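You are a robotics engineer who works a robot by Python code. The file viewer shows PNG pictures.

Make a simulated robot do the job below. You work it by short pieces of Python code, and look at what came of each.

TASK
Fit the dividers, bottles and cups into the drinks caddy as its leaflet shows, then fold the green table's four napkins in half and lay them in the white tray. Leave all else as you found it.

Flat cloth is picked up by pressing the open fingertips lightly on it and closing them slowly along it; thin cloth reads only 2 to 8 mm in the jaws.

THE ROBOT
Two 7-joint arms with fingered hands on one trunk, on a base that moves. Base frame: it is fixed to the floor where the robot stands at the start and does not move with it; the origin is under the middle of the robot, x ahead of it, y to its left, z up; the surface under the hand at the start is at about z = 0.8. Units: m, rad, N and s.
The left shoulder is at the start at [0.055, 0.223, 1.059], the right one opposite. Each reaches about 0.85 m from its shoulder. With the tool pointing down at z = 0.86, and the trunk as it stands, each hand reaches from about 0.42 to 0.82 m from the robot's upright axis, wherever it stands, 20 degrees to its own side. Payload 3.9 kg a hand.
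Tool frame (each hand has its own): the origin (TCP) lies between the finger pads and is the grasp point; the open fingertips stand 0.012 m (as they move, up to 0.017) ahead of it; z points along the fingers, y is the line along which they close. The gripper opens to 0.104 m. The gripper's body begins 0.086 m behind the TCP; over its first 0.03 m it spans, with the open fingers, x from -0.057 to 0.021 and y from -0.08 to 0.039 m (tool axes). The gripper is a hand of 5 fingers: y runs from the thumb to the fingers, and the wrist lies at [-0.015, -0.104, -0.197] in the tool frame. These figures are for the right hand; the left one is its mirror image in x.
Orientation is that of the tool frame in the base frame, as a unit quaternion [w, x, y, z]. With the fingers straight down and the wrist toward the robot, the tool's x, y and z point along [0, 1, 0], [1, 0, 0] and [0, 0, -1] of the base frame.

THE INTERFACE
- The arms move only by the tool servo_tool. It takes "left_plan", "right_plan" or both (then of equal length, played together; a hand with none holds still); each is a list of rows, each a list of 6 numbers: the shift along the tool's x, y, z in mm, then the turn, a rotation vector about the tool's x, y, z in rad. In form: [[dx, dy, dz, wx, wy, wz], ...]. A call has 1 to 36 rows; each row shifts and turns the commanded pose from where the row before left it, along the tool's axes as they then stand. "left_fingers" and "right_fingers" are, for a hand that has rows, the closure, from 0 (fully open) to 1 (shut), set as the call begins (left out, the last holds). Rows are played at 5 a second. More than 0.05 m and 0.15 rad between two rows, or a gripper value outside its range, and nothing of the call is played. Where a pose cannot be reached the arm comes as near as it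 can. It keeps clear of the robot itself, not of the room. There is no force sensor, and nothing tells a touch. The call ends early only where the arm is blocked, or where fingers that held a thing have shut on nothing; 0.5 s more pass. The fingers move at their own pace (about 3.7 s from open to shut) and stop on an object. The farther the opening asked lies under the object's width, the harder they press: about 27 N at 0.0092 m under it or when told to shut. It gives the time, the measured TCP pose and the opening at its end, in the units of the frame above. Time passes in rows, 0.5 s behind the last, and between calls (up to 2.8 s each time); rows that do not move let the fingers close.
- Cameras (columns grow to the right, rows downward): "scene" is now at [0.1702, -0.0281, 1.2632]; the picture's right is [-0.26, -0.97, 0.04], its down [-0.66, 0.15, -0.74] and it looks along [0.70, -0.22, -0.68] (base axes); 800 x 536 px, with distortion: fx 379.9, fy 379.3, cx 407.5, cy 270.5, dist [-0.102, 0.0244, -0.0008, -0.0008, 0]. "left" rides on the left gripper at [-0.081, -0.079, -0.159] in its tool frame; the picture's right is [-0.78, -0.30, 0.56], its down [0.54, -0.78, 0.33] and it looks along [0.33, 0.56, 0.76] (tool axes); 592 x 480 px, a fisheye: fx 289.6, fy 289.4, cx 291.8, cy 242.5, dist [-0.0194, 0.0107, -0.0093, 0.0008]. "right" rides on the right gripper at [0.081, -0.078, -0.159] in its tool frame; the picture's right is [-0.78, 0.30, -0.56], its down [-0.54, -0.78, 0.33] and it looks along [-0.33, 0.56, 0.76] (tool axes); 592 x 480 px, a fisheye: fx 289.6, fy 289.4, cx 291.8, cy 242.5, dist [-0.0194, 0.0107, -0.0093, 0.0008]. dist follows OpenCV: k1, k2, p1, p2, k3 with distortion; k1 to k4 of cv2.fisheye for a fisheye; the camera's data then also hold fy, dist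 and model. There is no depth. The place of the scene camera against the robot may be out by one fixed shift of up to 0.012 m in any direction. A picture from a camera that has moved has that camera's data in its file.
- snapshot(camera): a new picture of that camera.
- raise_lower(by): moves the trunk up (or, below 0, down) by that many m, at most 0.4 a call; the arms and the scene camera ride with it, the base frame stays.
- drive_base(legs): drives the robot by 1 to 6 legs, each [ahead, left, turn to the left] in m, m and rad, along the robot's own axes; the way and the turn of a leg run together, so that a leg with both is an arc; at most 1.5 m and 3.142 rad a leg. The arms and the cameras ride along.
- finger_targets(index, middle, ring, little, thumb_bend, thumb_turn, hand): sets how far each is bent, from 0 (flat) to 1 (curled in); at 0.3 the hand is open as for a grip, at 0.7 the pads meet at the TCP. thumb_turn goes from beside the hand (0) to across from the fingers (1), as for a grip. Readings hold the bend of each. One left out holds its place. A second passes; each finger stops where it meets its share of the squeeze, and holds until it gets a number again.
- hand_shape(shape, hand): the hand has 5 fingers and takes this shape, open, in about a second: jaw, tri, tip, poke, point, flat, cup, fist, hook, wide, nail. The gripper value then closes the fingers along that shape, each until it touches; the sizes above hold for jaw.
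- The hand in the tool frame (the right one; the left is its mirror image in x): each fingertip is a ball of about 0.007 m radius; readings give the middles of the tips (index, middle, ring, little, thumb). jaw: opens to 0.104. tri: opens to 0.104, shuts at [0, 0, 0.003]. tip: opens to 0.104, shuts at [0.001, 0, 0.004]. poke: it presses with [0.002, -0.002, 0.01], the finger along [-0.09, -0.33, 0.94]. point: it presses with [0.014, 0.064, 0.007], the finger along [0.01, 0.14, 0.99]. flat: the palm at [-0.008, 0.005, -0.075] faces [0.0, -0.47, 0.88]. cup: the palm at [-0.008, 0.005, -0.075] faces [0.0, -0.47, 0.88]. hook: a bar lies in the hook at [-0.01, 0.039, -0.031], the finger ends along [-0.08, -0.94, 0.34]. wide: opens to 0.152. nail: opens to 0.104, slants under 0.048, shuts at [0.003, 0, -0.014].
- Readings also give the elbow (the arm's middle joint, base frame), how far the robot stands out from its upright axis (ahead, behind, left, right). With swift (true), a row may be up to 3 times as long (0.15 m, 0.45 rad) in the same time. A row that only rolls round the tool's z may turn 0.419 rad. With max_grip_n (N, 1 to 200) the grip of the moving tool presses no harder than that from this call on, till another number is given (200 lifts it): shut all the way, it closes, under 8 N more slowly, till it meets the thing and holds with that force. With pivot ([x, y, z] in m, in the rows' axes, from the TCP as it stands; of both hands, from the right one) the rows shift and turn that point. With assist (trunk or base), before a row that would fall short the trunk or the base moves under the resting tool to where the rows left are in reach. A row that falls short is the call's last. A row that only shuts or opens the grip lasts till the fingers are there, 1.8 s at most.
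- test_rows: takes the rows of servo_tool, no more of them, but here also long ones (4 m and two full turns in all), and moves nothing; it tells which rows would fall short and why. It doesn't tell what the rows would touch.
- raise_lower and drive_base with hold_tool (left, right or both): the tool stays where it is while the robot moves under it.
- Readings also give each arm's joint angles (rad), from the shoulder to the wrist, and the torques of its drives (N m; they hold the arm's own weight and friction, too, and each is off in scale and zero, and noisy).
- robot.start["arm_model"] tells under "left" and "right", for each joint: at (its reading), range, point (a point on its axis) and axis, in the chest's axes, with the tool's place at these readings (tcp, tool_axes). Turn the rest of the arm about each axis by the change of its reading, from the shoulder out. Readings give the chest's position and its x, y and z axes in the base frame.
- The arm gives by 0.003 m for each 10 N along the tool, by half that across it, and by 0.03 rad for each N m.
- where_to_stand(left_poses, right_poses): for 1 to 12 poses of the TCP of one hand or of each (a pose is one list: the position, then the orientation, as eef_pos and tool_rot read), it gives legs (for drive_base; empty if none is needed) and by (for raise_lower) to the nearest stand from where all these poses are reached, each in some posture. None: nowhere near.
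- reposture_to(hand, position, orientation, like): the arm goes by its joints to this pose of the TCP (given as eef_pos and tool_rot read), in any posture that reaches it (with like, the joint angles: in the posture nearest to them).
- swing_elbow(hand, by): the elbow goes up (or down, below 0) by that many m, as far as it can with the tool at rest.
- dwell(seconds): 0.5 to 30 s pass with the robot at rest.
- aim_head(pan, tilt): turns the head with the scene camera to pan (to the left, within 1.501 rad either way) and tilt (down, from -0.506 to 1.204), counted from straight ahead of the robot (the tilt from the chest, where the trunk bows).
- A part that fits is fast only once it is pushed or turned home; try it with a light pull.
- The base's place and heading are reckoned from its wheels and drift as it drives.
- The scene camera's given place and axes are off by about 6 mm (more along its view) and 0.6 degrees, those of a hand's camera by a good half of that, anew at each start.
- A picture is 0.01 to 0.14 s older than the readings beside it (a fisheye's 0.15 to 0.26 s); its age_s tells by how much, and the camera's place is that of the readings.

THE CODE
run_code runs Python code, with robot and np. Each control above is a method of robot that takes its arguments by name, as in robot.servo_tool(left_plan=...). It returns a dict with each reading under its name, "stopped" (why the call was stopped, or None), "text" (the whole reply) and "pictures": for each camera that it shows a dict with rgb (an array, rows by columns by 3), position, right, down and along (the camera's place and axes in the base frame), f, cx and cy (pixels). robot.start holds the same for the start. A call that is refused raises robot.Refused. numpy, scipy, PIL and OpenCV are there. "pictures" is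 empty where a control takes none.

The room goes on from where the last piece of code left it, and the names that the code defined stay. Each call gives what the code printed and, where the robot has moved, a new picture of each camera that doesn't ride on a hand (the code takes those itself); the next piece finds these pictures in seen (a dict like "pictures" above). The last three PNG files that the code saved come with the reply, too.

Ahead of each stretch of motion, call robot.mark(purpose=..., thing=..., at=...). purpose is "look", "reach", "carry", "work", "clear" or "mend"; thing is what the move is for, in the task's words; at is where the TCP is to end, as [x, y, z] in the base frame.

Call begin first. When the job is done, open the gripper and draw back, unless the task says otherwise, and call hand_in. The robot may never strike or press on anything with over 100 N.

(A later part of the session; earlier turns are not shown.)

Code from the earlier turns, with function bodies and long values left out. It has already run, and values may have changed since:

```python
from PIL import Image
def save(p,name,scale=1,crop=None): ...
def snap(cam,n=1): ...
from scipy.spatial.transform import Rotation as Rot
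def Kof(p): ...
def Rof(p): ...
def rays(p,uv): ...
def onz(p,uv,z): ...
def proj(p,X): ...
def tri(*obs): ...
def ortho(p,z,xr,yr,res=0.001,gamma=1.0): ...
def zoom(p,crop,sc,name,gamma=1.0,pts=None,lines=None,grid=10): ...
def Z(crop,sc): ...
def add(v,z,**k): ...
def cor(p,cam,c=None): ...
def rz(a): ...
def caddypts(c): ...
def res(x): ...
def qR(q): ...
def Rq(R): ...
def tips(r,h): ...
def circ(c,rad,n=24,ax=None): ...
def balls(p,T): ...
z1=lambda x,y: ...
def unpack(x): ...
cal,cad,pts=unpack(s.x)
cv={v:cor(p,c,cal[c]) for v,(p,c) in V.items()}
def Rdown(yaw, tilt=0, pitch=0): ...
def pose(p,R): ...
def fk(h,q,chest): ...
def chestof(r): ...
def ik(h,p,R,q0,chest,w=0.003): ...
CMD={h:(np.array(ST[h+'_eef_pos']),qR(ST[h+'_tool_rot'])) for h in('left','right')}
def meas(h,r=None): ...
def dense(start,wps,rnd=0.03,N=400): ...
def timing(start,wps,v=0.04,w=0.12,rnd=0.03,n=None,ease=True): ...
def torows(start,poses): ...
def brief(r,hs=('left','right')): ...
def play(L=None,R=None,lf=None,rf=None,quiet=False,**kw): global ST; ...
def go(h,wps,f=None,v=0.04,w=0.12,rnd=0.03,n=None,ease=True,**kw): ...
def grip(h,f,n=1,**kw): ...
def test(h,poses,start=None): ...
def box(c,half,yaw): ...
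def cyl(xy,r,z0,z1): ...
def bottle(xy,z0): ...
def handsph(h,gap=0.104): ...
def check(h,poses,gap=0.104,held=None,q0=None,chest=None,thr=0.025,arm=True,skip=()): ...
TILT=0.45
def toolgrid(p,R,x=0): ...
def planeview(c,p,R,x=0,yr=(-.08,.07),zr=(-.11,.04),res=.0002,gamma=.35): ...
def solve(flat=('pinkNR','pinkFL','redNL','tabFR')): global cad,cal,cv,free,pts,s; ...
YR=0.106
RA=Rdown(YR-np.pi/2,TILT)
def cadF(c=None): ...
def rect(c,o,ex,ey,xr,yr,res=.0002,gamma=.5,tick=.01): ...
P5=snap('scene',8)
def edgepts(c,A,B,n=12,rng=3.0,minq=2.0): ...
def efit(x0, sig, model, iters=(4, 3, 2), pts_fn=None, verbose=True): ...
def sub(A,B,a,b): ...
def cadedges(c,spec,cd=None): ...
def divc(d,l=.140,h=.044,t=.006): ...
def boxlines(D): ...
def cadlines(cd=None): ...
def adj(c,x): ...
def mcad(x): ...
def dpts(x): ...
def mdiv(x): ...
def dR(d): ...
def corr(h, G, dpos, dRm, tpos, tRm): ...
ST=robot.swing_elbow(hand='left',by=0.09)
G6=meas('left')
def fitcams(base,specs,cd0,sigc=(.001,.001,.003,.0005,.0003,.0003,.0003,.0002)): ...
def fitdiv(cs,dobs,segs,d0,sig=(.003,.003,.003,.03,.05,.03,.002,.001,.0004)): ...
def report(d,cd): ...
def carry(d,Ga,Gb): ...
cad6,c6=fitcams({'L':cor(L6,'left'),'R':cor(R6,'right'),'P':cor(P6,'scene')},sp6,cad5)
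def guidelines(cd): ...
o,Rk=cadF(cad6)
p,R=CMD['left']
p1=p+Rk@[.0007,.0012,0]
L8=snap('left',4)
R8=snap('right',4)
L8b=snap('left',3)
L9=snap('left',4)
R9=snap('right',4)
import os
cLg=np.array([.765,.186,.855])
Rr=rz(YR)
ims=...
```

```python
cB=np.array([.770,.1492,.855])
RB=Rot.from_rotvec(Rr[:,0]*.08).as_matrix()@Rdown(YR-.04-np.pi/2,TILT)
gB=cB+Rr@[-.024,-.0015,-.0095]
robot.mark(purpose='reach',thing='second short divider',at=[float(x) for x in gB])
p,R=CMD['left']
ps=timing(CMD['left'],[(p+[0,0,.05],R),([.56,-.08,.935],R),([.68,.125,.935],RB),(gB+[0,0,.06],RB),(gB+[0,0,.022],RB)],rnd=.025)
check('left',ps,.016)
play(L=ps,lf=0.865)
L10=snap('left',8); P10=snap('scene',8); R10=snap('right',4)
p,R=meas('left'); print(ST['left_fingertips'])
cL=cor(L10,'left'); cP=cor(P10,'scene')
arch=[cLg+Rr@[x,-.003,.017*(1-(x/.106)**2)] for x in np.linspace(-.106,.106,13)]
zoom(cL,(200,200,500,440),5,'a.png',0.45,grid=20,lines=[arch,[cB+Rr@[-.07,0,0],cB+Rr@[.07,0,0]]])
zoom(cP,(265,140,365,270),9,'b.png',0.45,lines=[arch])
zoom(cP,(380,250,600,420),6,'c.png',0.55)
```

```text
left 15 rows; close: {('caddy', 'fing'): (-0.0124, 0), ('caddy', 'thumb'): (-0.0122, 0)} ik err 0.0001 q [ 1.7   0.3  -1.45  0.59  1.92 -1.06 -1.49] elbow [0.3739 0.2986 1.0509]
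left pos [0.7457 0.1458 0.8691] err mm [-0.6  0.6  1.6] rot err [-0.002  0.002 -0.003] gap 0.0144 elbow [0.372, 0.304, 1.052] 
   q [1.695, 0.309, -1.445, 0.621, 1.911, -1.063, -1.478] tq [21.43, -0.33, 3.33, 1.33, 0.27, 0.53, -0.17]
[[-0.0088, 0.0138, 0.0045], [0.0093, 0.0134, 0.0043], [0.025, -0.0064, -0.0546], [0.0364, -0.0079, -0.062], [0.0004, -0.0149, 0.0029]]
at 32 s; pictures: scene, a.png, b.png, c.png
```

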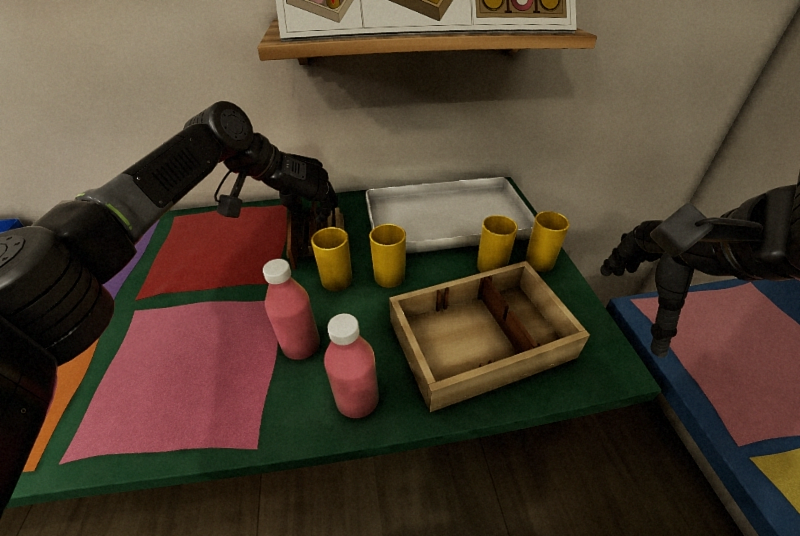

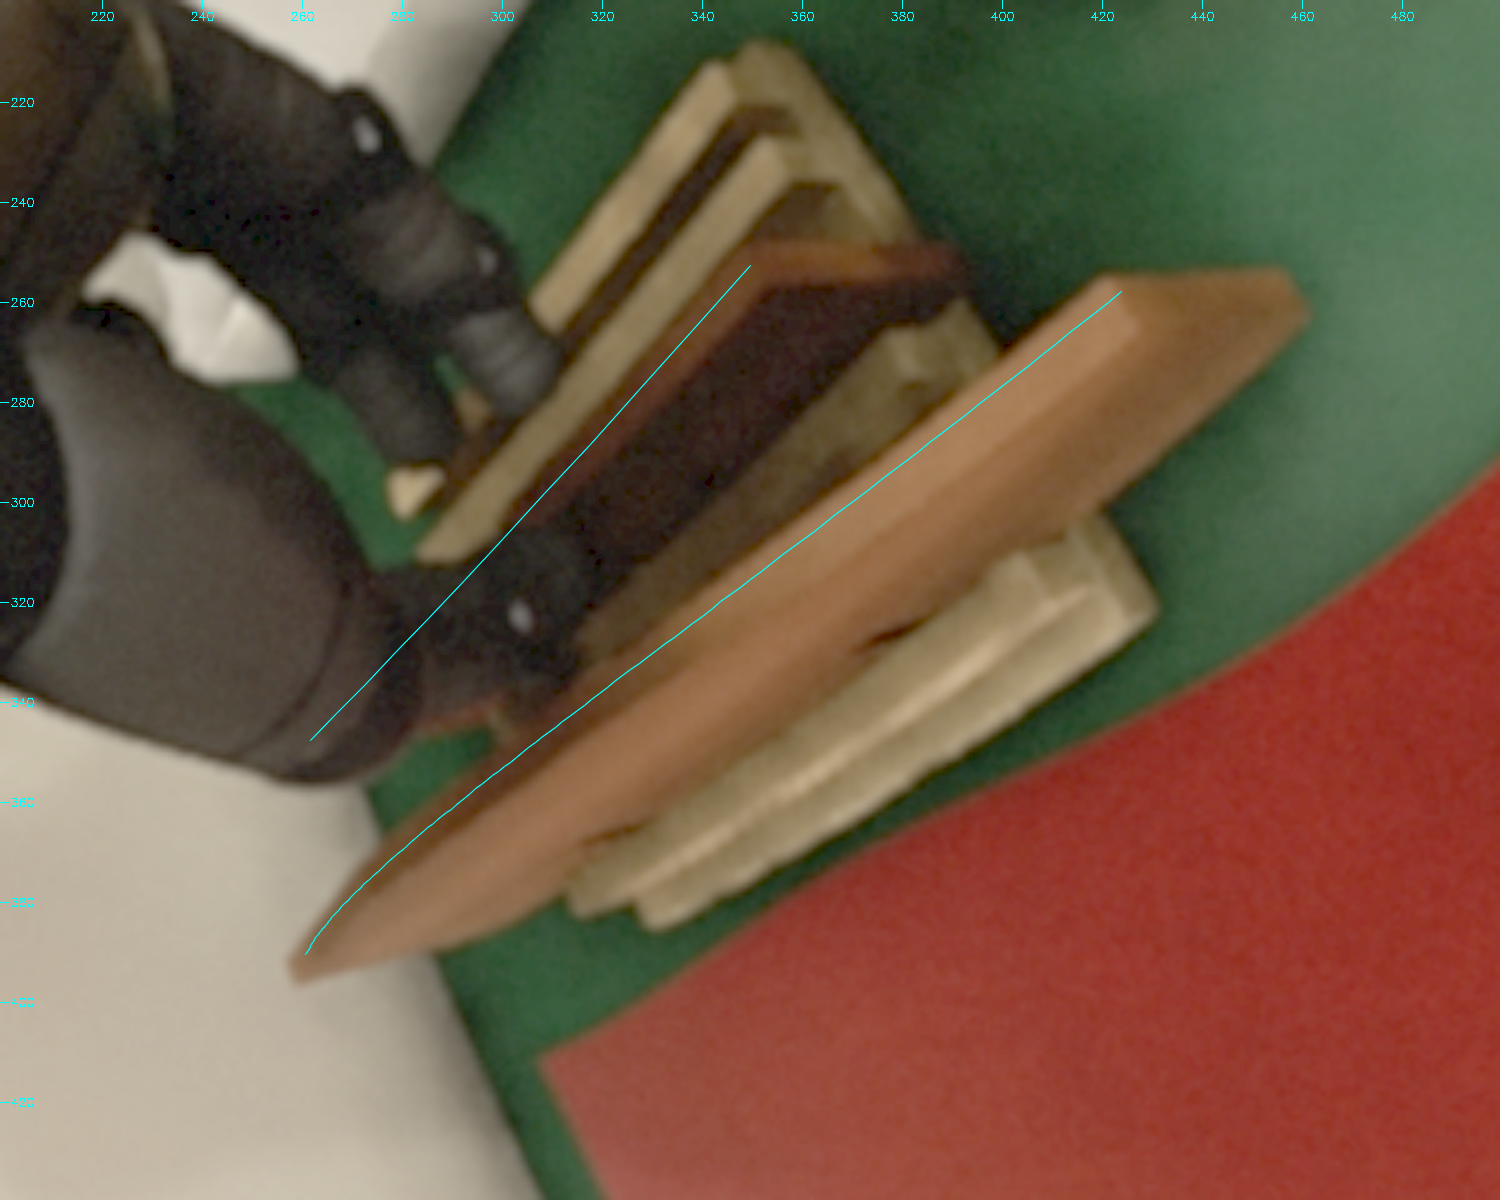

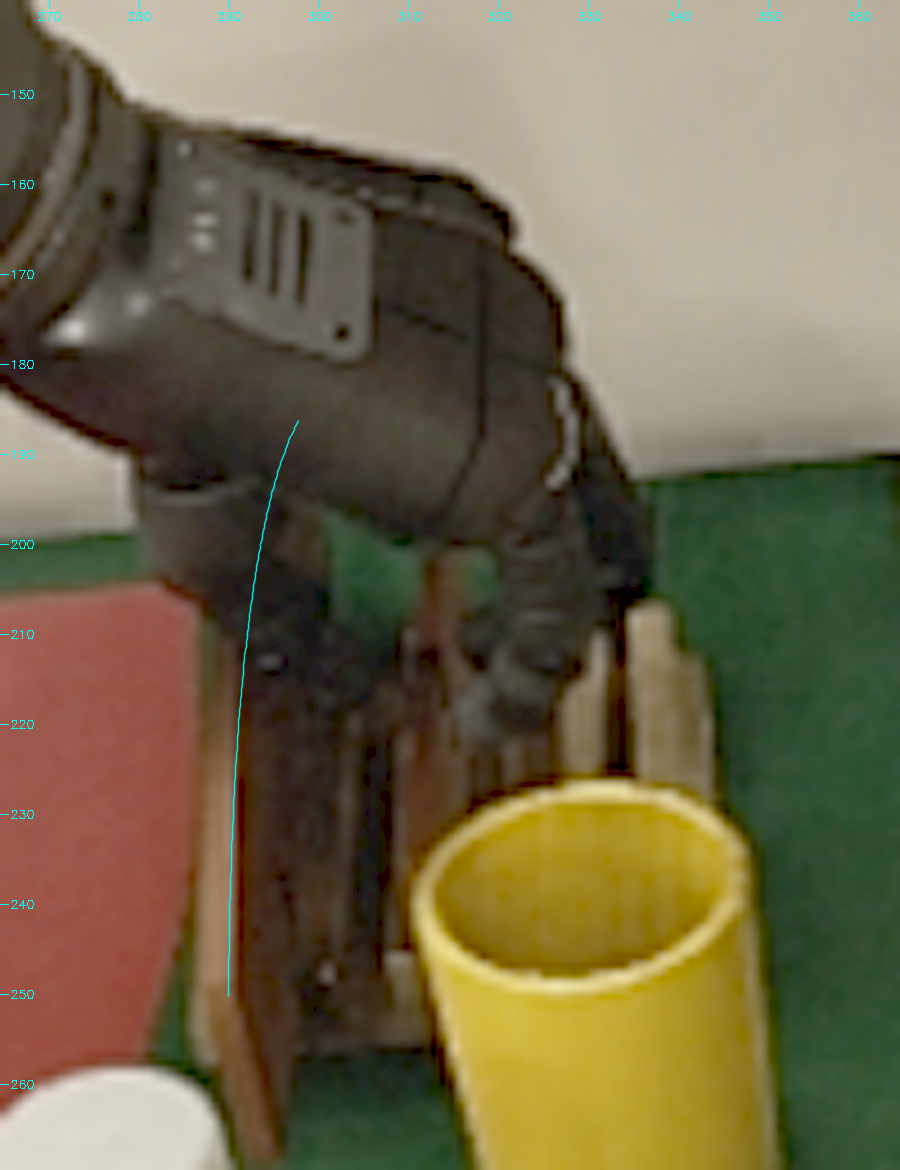

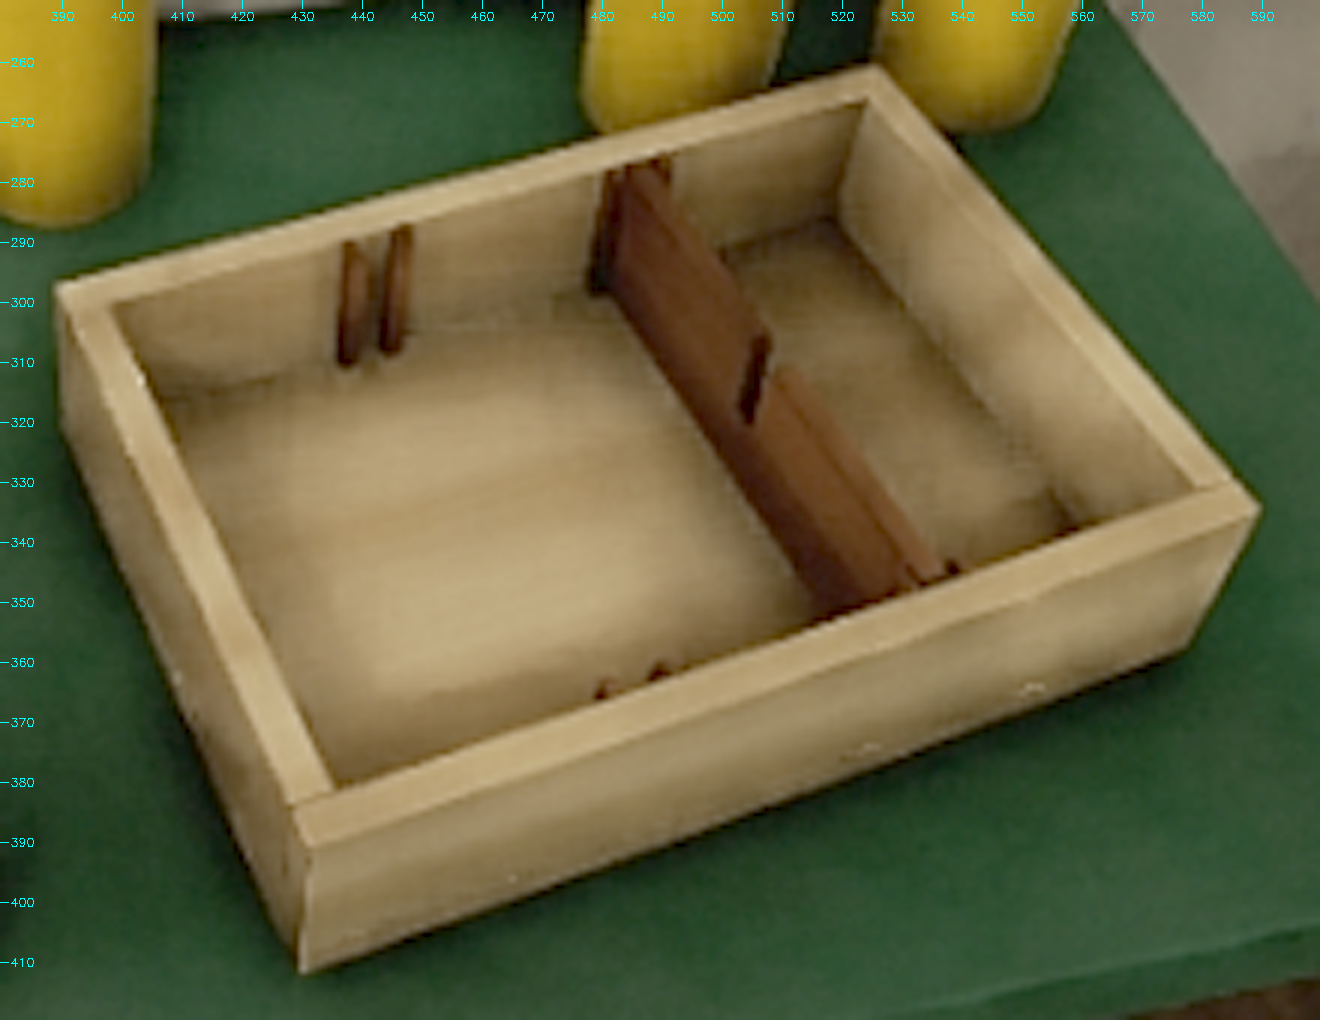

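```python
gB2=gB+Rr@[0,-.001,0]
go('left',[(gB2,RB)],v=.006)
L11=snap('left',4)
zoom(cor(L11,'left'),(200,200,500,440),4,'a.png',0.45,grid=20,lines=[arch,[cB+Rr@[-.07,0,0],cB+Rr@[.07,0,0]]])
```

```text
left pos [0.746  0.1447 0.848 ] err mm [-0.4  0.5  2.5] rot err [-0.002 -0.    -0.001] gap 0.0144 elbow [0.373, 0.304, 1.045] 
   q [1.679, 0.309, -1.499, 0.62, 1.962, -1.019, -1.499] tq [20.97, -0.3, 3.22, 0.39, 0.25, 0.5, -0.17]
at 33 s; pictures: scene, a.png
```

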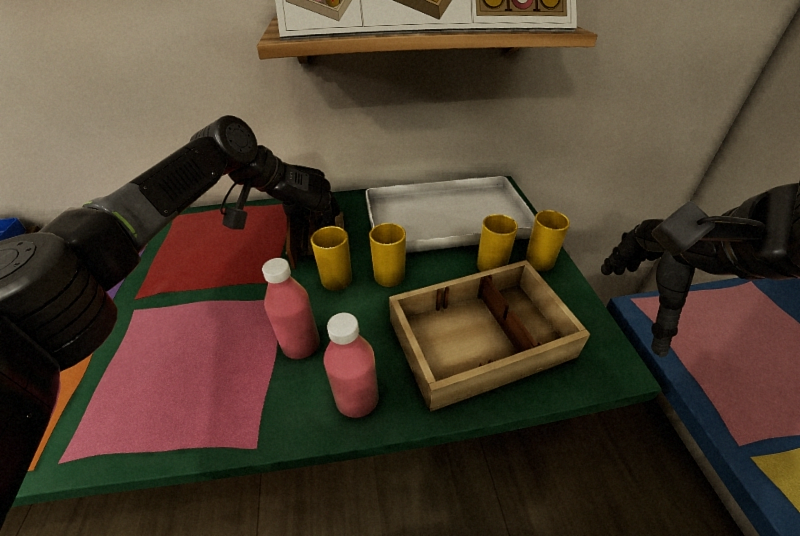

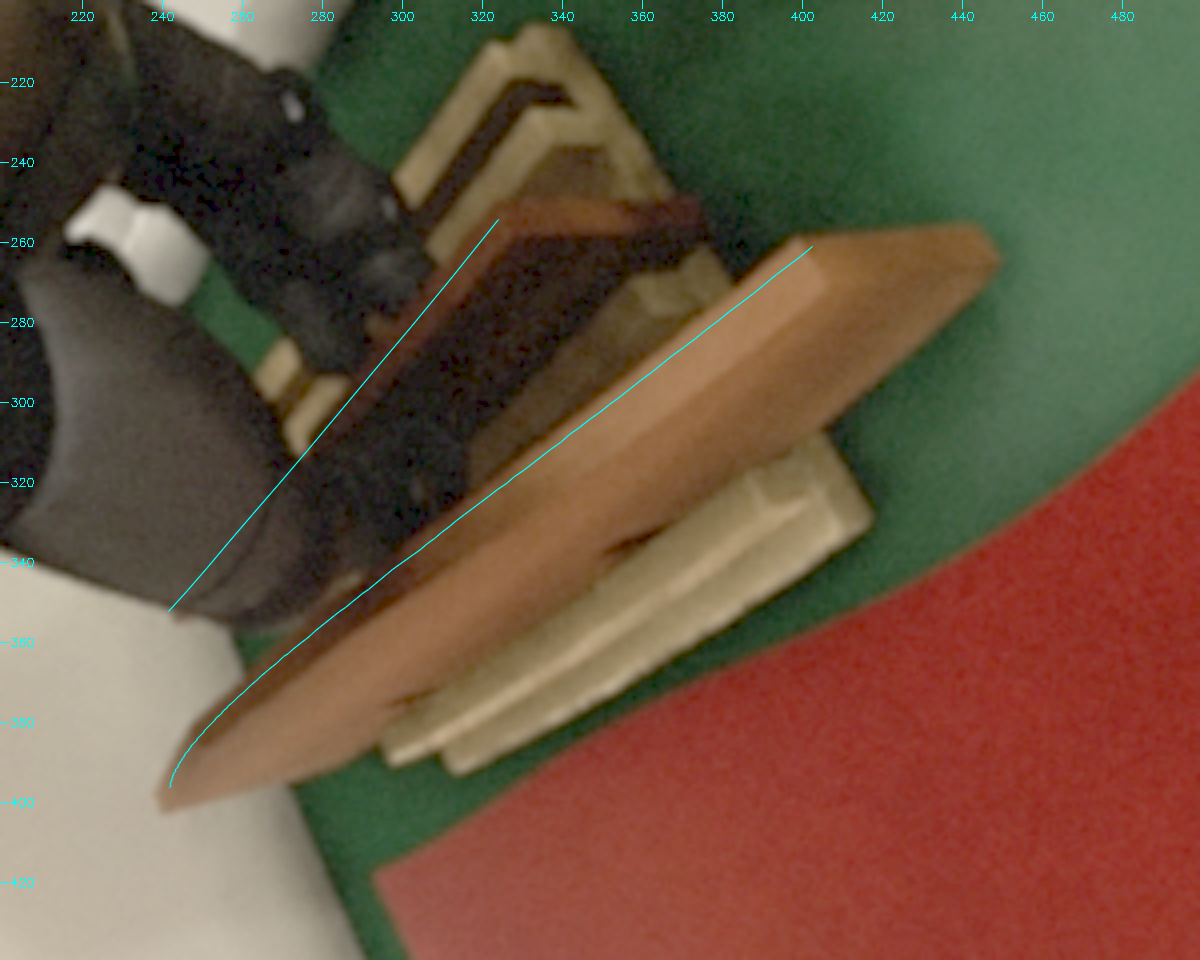

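```python
grip('left',1.0)
Rfin=R_=G6[1]
pc2=o+Rk@[-.024+.0015,.037-.001,0]; pc2[2]=.902
robot.mark(purpose='carry',thing='second short divider',at=[float(x) for x in pc2-[0,0,.056]])
heldB=(np.array([RA.T@(Rr@[x+.024,0,z]) for x in np.linspace(-.067,.067,9) for z in(-.033,.008)]),.004)
ps=timing(CMD['left'],[(gB2+[0,0,.04],RB)],v=.015)
ps=ps[:-1]+timing(ps[-2],[(gB2+[0,0,.055],RB),(gB2+[-.022,0,.102],RB),([.675,.10,.952],RA),(pc2+[.05,.05,.05],Rfin),(pc2,Rfin)],rnd=.02)
check('left',ps+[(pc2-[0,0,.056],Rfin)],.006,held=heldB)
play(L=ps)
print(ST['left_fingertips'])
L12=snap('left',8); G12=meas('left'); P12=snap('scene',8); R12=snap('right',8)
zoom(cor(L12,'left'),(200,150,500,450),4,'a.png',0.55,grid=20)
zoom(cor(R12,'right'),(0,90,270,310),5,'b.png',0.55,grid=20)
zoom(cor(P12,'scene'),(380,250,600,420),6,'c.png',0.55)
```

```text
left pos [0.746  0.1444 0.8477] err mm [-0.4  0.2  2.2] rot err [-0.004  0.002 -0.003] gap 0.0016 elbow [0.373, 0.303, 1.044] 
   q [1.679, 0.309, -1.499, 0.618, 1.963, -1.019, -1.501] tq [21.69, -0.09, 2.68, 0.47, 0.2, 0.4, -0.13]
left 18 rows; close: {('table', 'held'): (0.0057, 17), ('c1', 'held'): (0.0184, 7), ('c2', 'held'): (0.0188, 12), ('caddy', 'held'): (-0.0144, 17), ('caddy', 'fing'): (-0.0251, 17), ('caddy', 'thumb'): (-0.0238, 17), ('b2', 'wrist'): (0.0238, 17)} ik err 0.0000 q [ 1.75  0.29 -1.73  1.95  0.77 -0.91  0.53] elbow [0.375  0.2975 1.0637]
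left pos [ 0.4655 -0.1037  0.9038] err mm [-1.8  1.   1.8] rot err [-0.002  0.006 -0.005] gap 0.0 elbow [0.3671, 0.301, 1.122] 
   q [1.936, 0.3, -1.723, 1.967, 0.963, -0.881, 0.52] tq [15.7, 0.86, 5.41, -0.57, -0.83, 0.34, -0.1]
[[-0.009, 0.0063, 0.004], [0.0081, 0.0075, 0.0043], [0.0254, -0.004, -0.0652], [0.0366, -0.0064, -0.0713], [0.002, -0.0076, 0.0017]]
at 39 s; pictures: scene, a.png, b.png, c.png
```

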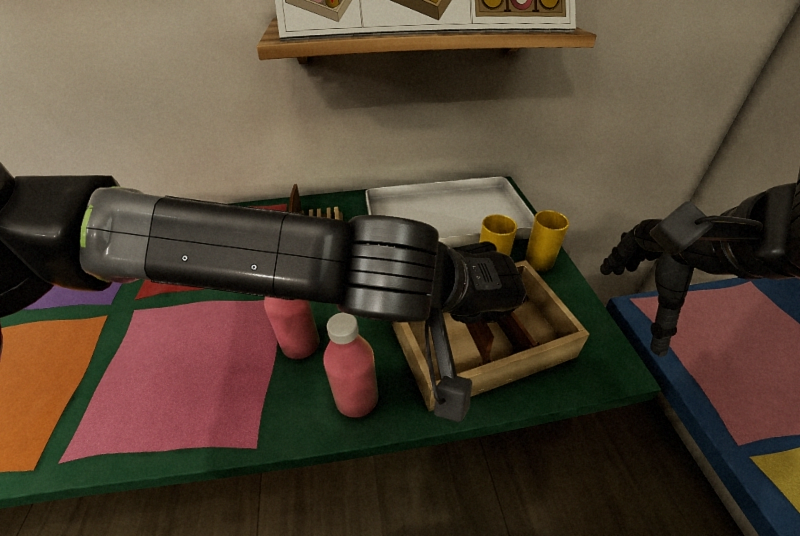

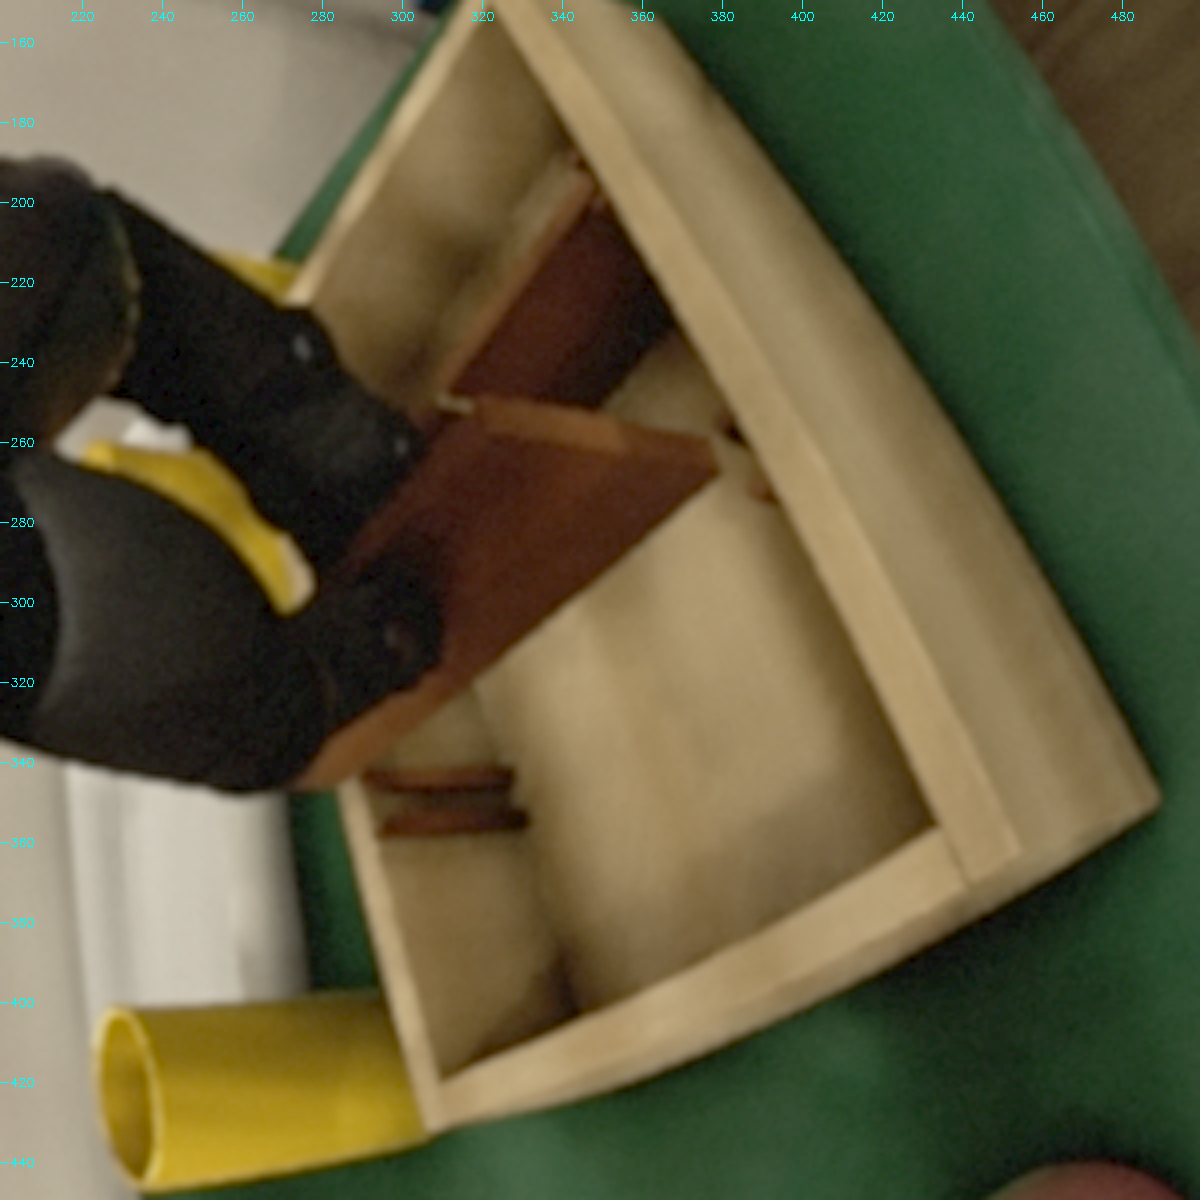

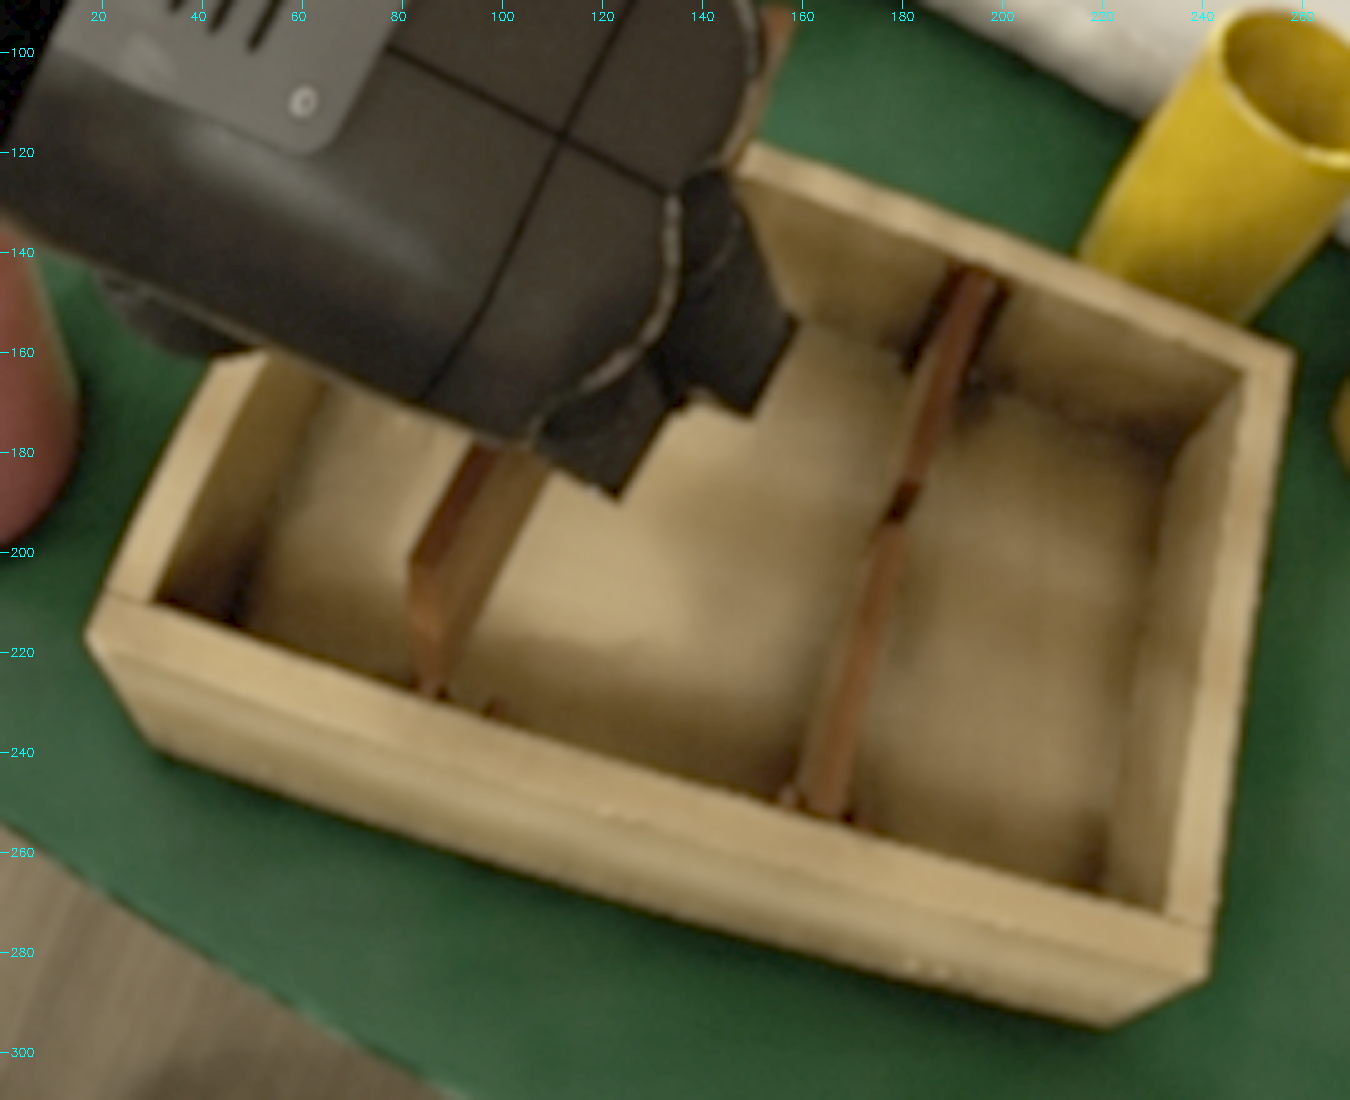

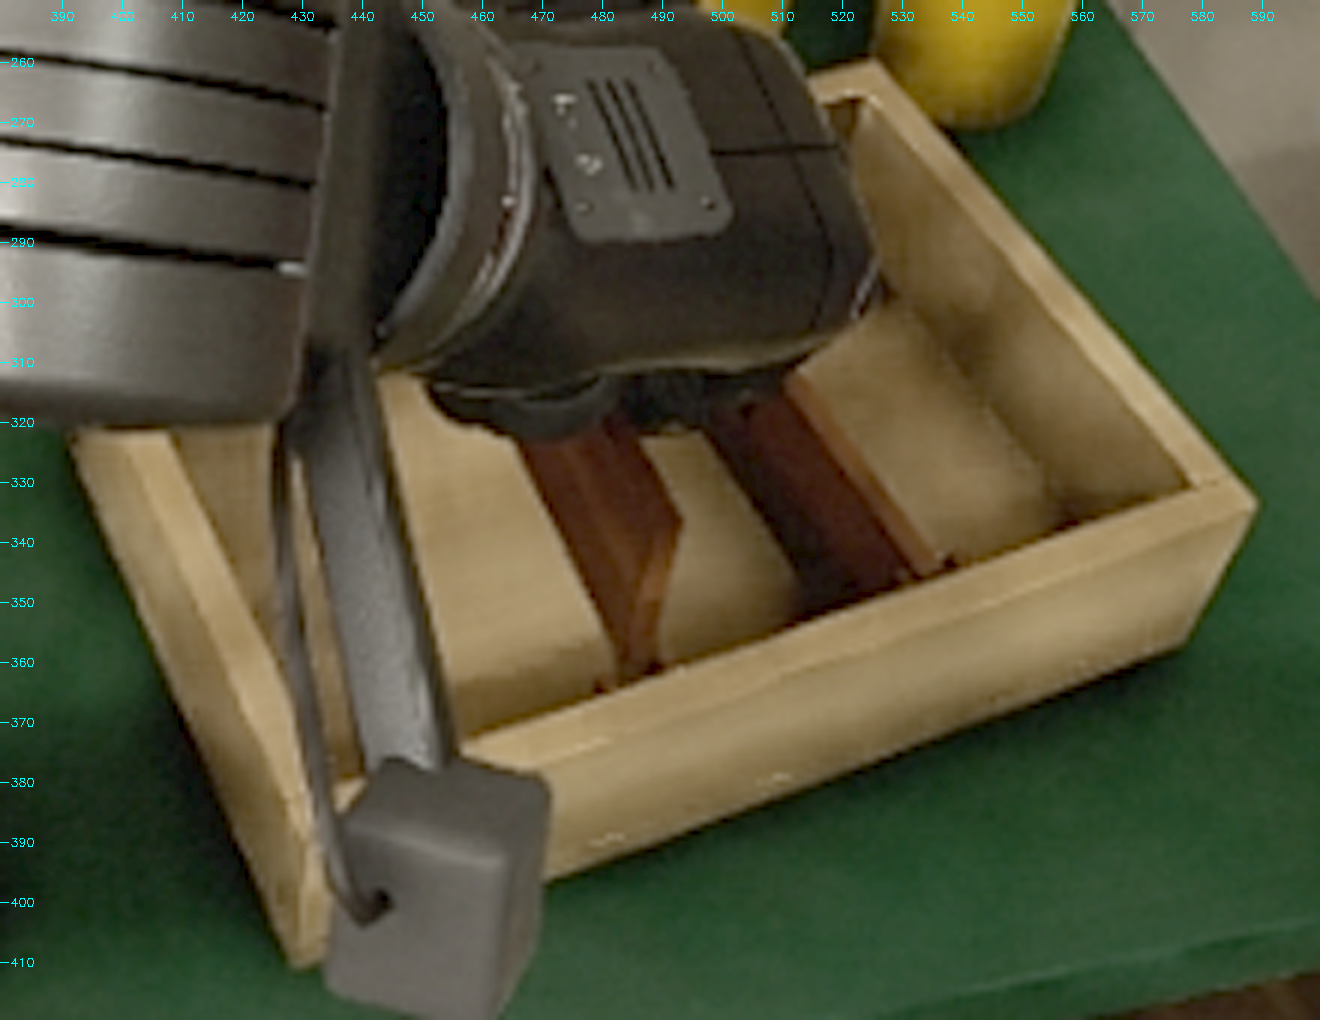

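```python
sp={'L':[('oNR','oNL',.1,.97,12),('iNR','iNL',.03,.97,16),('oNR','oFR',.1,.7,8),('iNR','iFR',.1,.7,8),('bNR','bNL',.1,.95,12),('iFR','iFL',.7,.97,6),('oFR','oFL',.65,.78,3),('iNL','iFL',.05,.95,10)],
'R':[('iNR','iNL',.03,.97,16),('oNR','oFR',.03,.97,10),('iNR','iFR',.03,.97,10),('oNL','oFL',.03,.4,6),('iNL','iFL',.03,.4,6),('bNR','bNL',.05,.95,10),('oFR','oFL',.03,.6,8),('iFR','iFL',.03,.6,8)],
'P':[('iNR','iNL',.03,.8,14),('oNR','oFR',.03,.97,10),('iNR','iFR',.03,.97,10),('bNR','bNL',.05,.7,8),('bNL','bFL',.1,.9,8)]}
cad12,c12=fitcams({'L':cor(L12,'left'),'R':cor(R12,'right'),'P':cor(P12,'scene')},sp,cad6)
zL=Z((200,150),4);zR=Z((0,90),5);zP=Z((380,250),6)
dobs=[('L','ntr',zL(468,395)),('L','nbr',zL(706,440)),('L','nbl',zL(720,470)),('R','ntl',zR(409,564)),('R','ntr',zR(441,575)),('R','nbl',zR(416,688)),('R','nbr',zR(445,697)),('R','ftr',zR(796,12)),('P','ntr',zP(682,521)),('P','ntl',zP(657,531)),('P','nbl',zP(622,677))]
segs=[('L','nbl','fbl',.03,.4,8),('L','nbl','fbl',.8,.95,3),('L','ntr','nbr',.1,.9,6),('R','ntl','ftl',.03,.2,4),('R','nbr','fbr',.03,.35,6),('R','ntl','nbl',.1,.8,4),('R','ftr','fbr',.1,.5,3),('P','ntr','nbr',.1,.8,4),('P','nbl','fbl',.1,.5,6),('P','ntr','ftr',.03,.2,4)]
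d0=np.r_[G12[0]+Rk@[.024,0,-.014],cad[2]-.08,0,0,.139,.045,.0057]
d12=fitdiv(c12,dobs,segs,d0,(.003,.003,.003,.05,.08,.05,.001,.0007,.0003)); D=report(d12,cad12)
zoom(c12['L'],(230,220,450,380),6,'a.png',0.55,grid=20,lines=boxlines(D)+guidelines(cad12))
zoom(c12['R'],(60,80,200,250),6,'b.png',0.55,grid=20,lines=boxlines(D)+guidelines(cad12)+cadlines(cad12))
```

```text
n 197 rms 0.44
caddy [ 0.4997 -0.1316  0.3043  0.8015  0.0553  0.1626  0.237   0.0103] 
 [[ 0.0005 -0.0006  0.0003 -0.0012  0.0008  0.0017]
 [-0.0006 -0.0006  0.0003 -0.0017 -0.0027 -0.0007]
 [-0.0017 -0.0019 -0.0008 -0.0037  0.0002  0.0009]]
n 67 rms 0.74
[ 0.4876 -0.0989  0.8892  0.2122  0.0263  0.0228  0.1406  0.0457  0.0059] 
 [0.0004 0.0002 0.0003 0.0025 0.0038 0.0046 0.0008 0.0005 0.0002] 
 [ 2.8 -0.6  2.6 -0.6  2.  -0.5 -0.7 -1.1 -0.7 -0.4  0.1 -1.5 -0.2 -0.8  0.2  0.9  0.5  0.4  0.  -0.3 -0.3 -1.8]
nb [-72.2  41.9  66.4]
fb [67.8 29.  63.2]
nt [-71.3  40.6 112.1]
ft [ 68.7  27.7 108.9]
at 39 s; pictures: a.png, b.png
```

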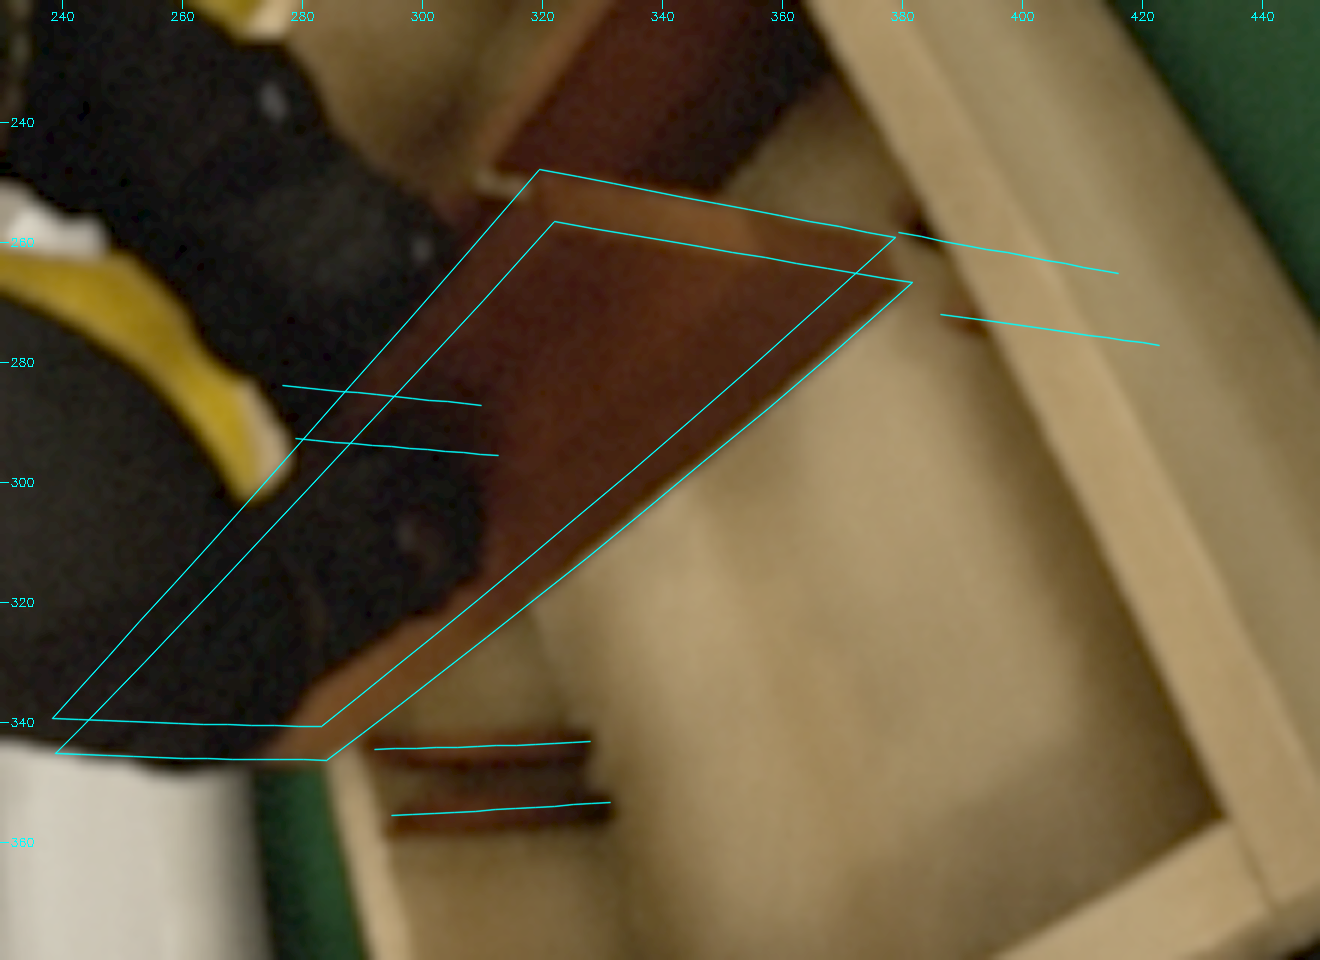

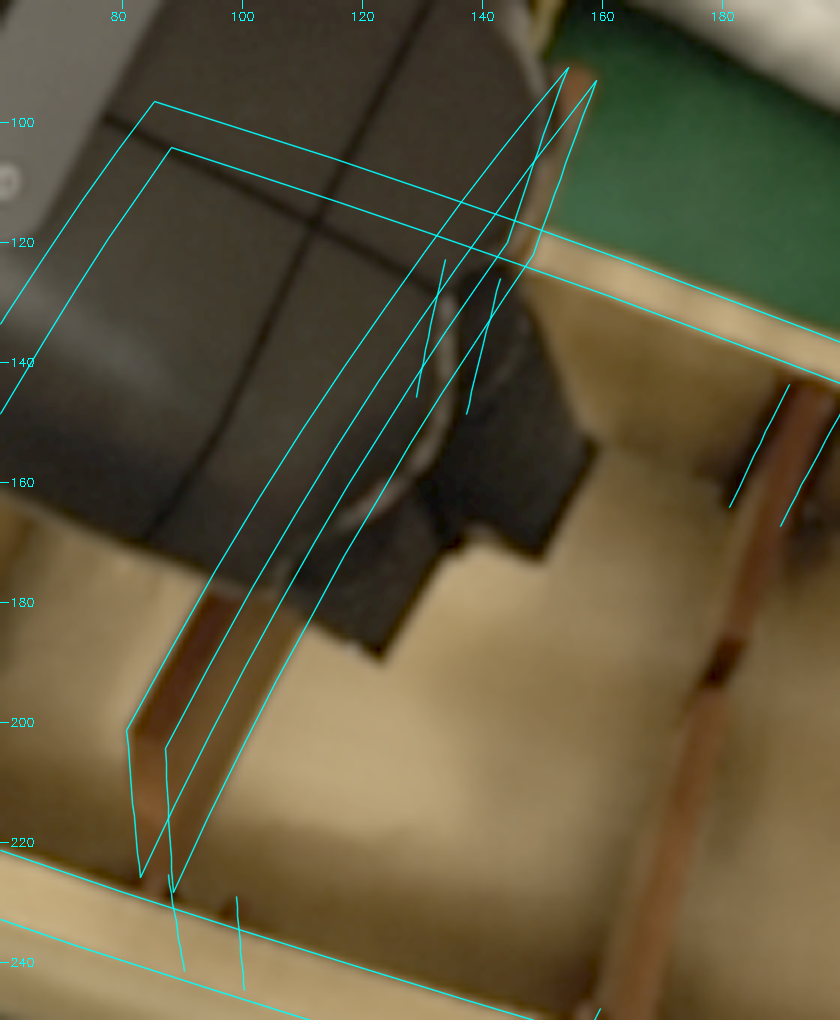

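```python
o,Rk=cadF(cad12)
tgt=o+Rk@[0.0003,.037,cad12[4]+.0228+.0035]
w=corr('left',G12,d12[:3],dR(d12),tgt,Rk)
play(L=timing(CMD['left'],[w],v=.008,w=.05))
L13=snap('left',8); G13=meas('left'); P13=snap('scene',8); R13=snap('right',8)
cad13,c13=fitcams({'L':cor(L13,'left'),'R':cor(R13,'right'),'P':cor(P13,'scene')},sp,cad12)
dp=carry(d12,G12,G13); report(dp,cad13)
segs2=[s_ for s_ in segs if s_[1]!='ftr']
d13=fitdiv(c13,[],segs2,dp,(.001,.001,.001,.01,.02,.01,.0005,.0005,.0002)); D=report(d13,cad13)
zoom(c13['L'],(230,220,450,380),6,'a.png',0.55,grid=20,lines=guidelines(cad13))
zoom(c13['R'],(60,80,200,250),6,'b.png',0.55,grid=20,lines=boxlines(D)+guidelines(cad13)+cadlines(cad13))
zoom(c13['P'],(450,300,550,390),10,'c.png',0.55,grid=20,lines=boxlines(D)+guidelines(cad13))
```

```text
left pos [ 0.4673 -0.1027  0.8975] err mm [-1.4  1.   2.1] rot err [-0.002  0.003 -0.001] gap 0.0001 elbow [0.371, 0.295, 1.112] 
   q [1.902, 0.281, -1.719, 1.997, 0.826, -0.979, 0.672] tq [15.89, 1.3, 5.77, -0.28, -0.87, 0.2, -0.06]
n 193 rms 0.51
caddy [ 0.5    -0.1314  0.3071  0.8017  0.0554  0.1626  0.2369  0.0103] 
 [[ 0.0008 -0.0005  0.0001 -0.0003  0.0016  0.0098]
 [-0.0004 -0.0011  0.0003 -0.0004 -0.003  -0.0026]
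 [-0.0016 -0.0021 -0.0009 -0.0037 -0.0008 -0.0014]]
nb [-69.8  36.8  58.7]
fb [70.8 36.9 59.1]
nt [-69.9  36.8 104.4]
ft [ 70.7  37.  104.7]
n 43 rms 0.68
[ 0.489  -0.0957  0.8834  0.3165 -0.0004  0.0012  0.1406  0.0453  0.0058] 
 [0.0003 0.0003 0.0004 0.0042 0.0049 0.006  0.0005 0.0004 0.0002] 
 []
nb [-70.   36.7  59.1]
fb [70.6 38.  58.9]
nt [-69.9  36.7 104.4]
ft [ 70.7  38.1 104.2]
at 39 s; pictures: scene, a.png, b.png, c.png
```

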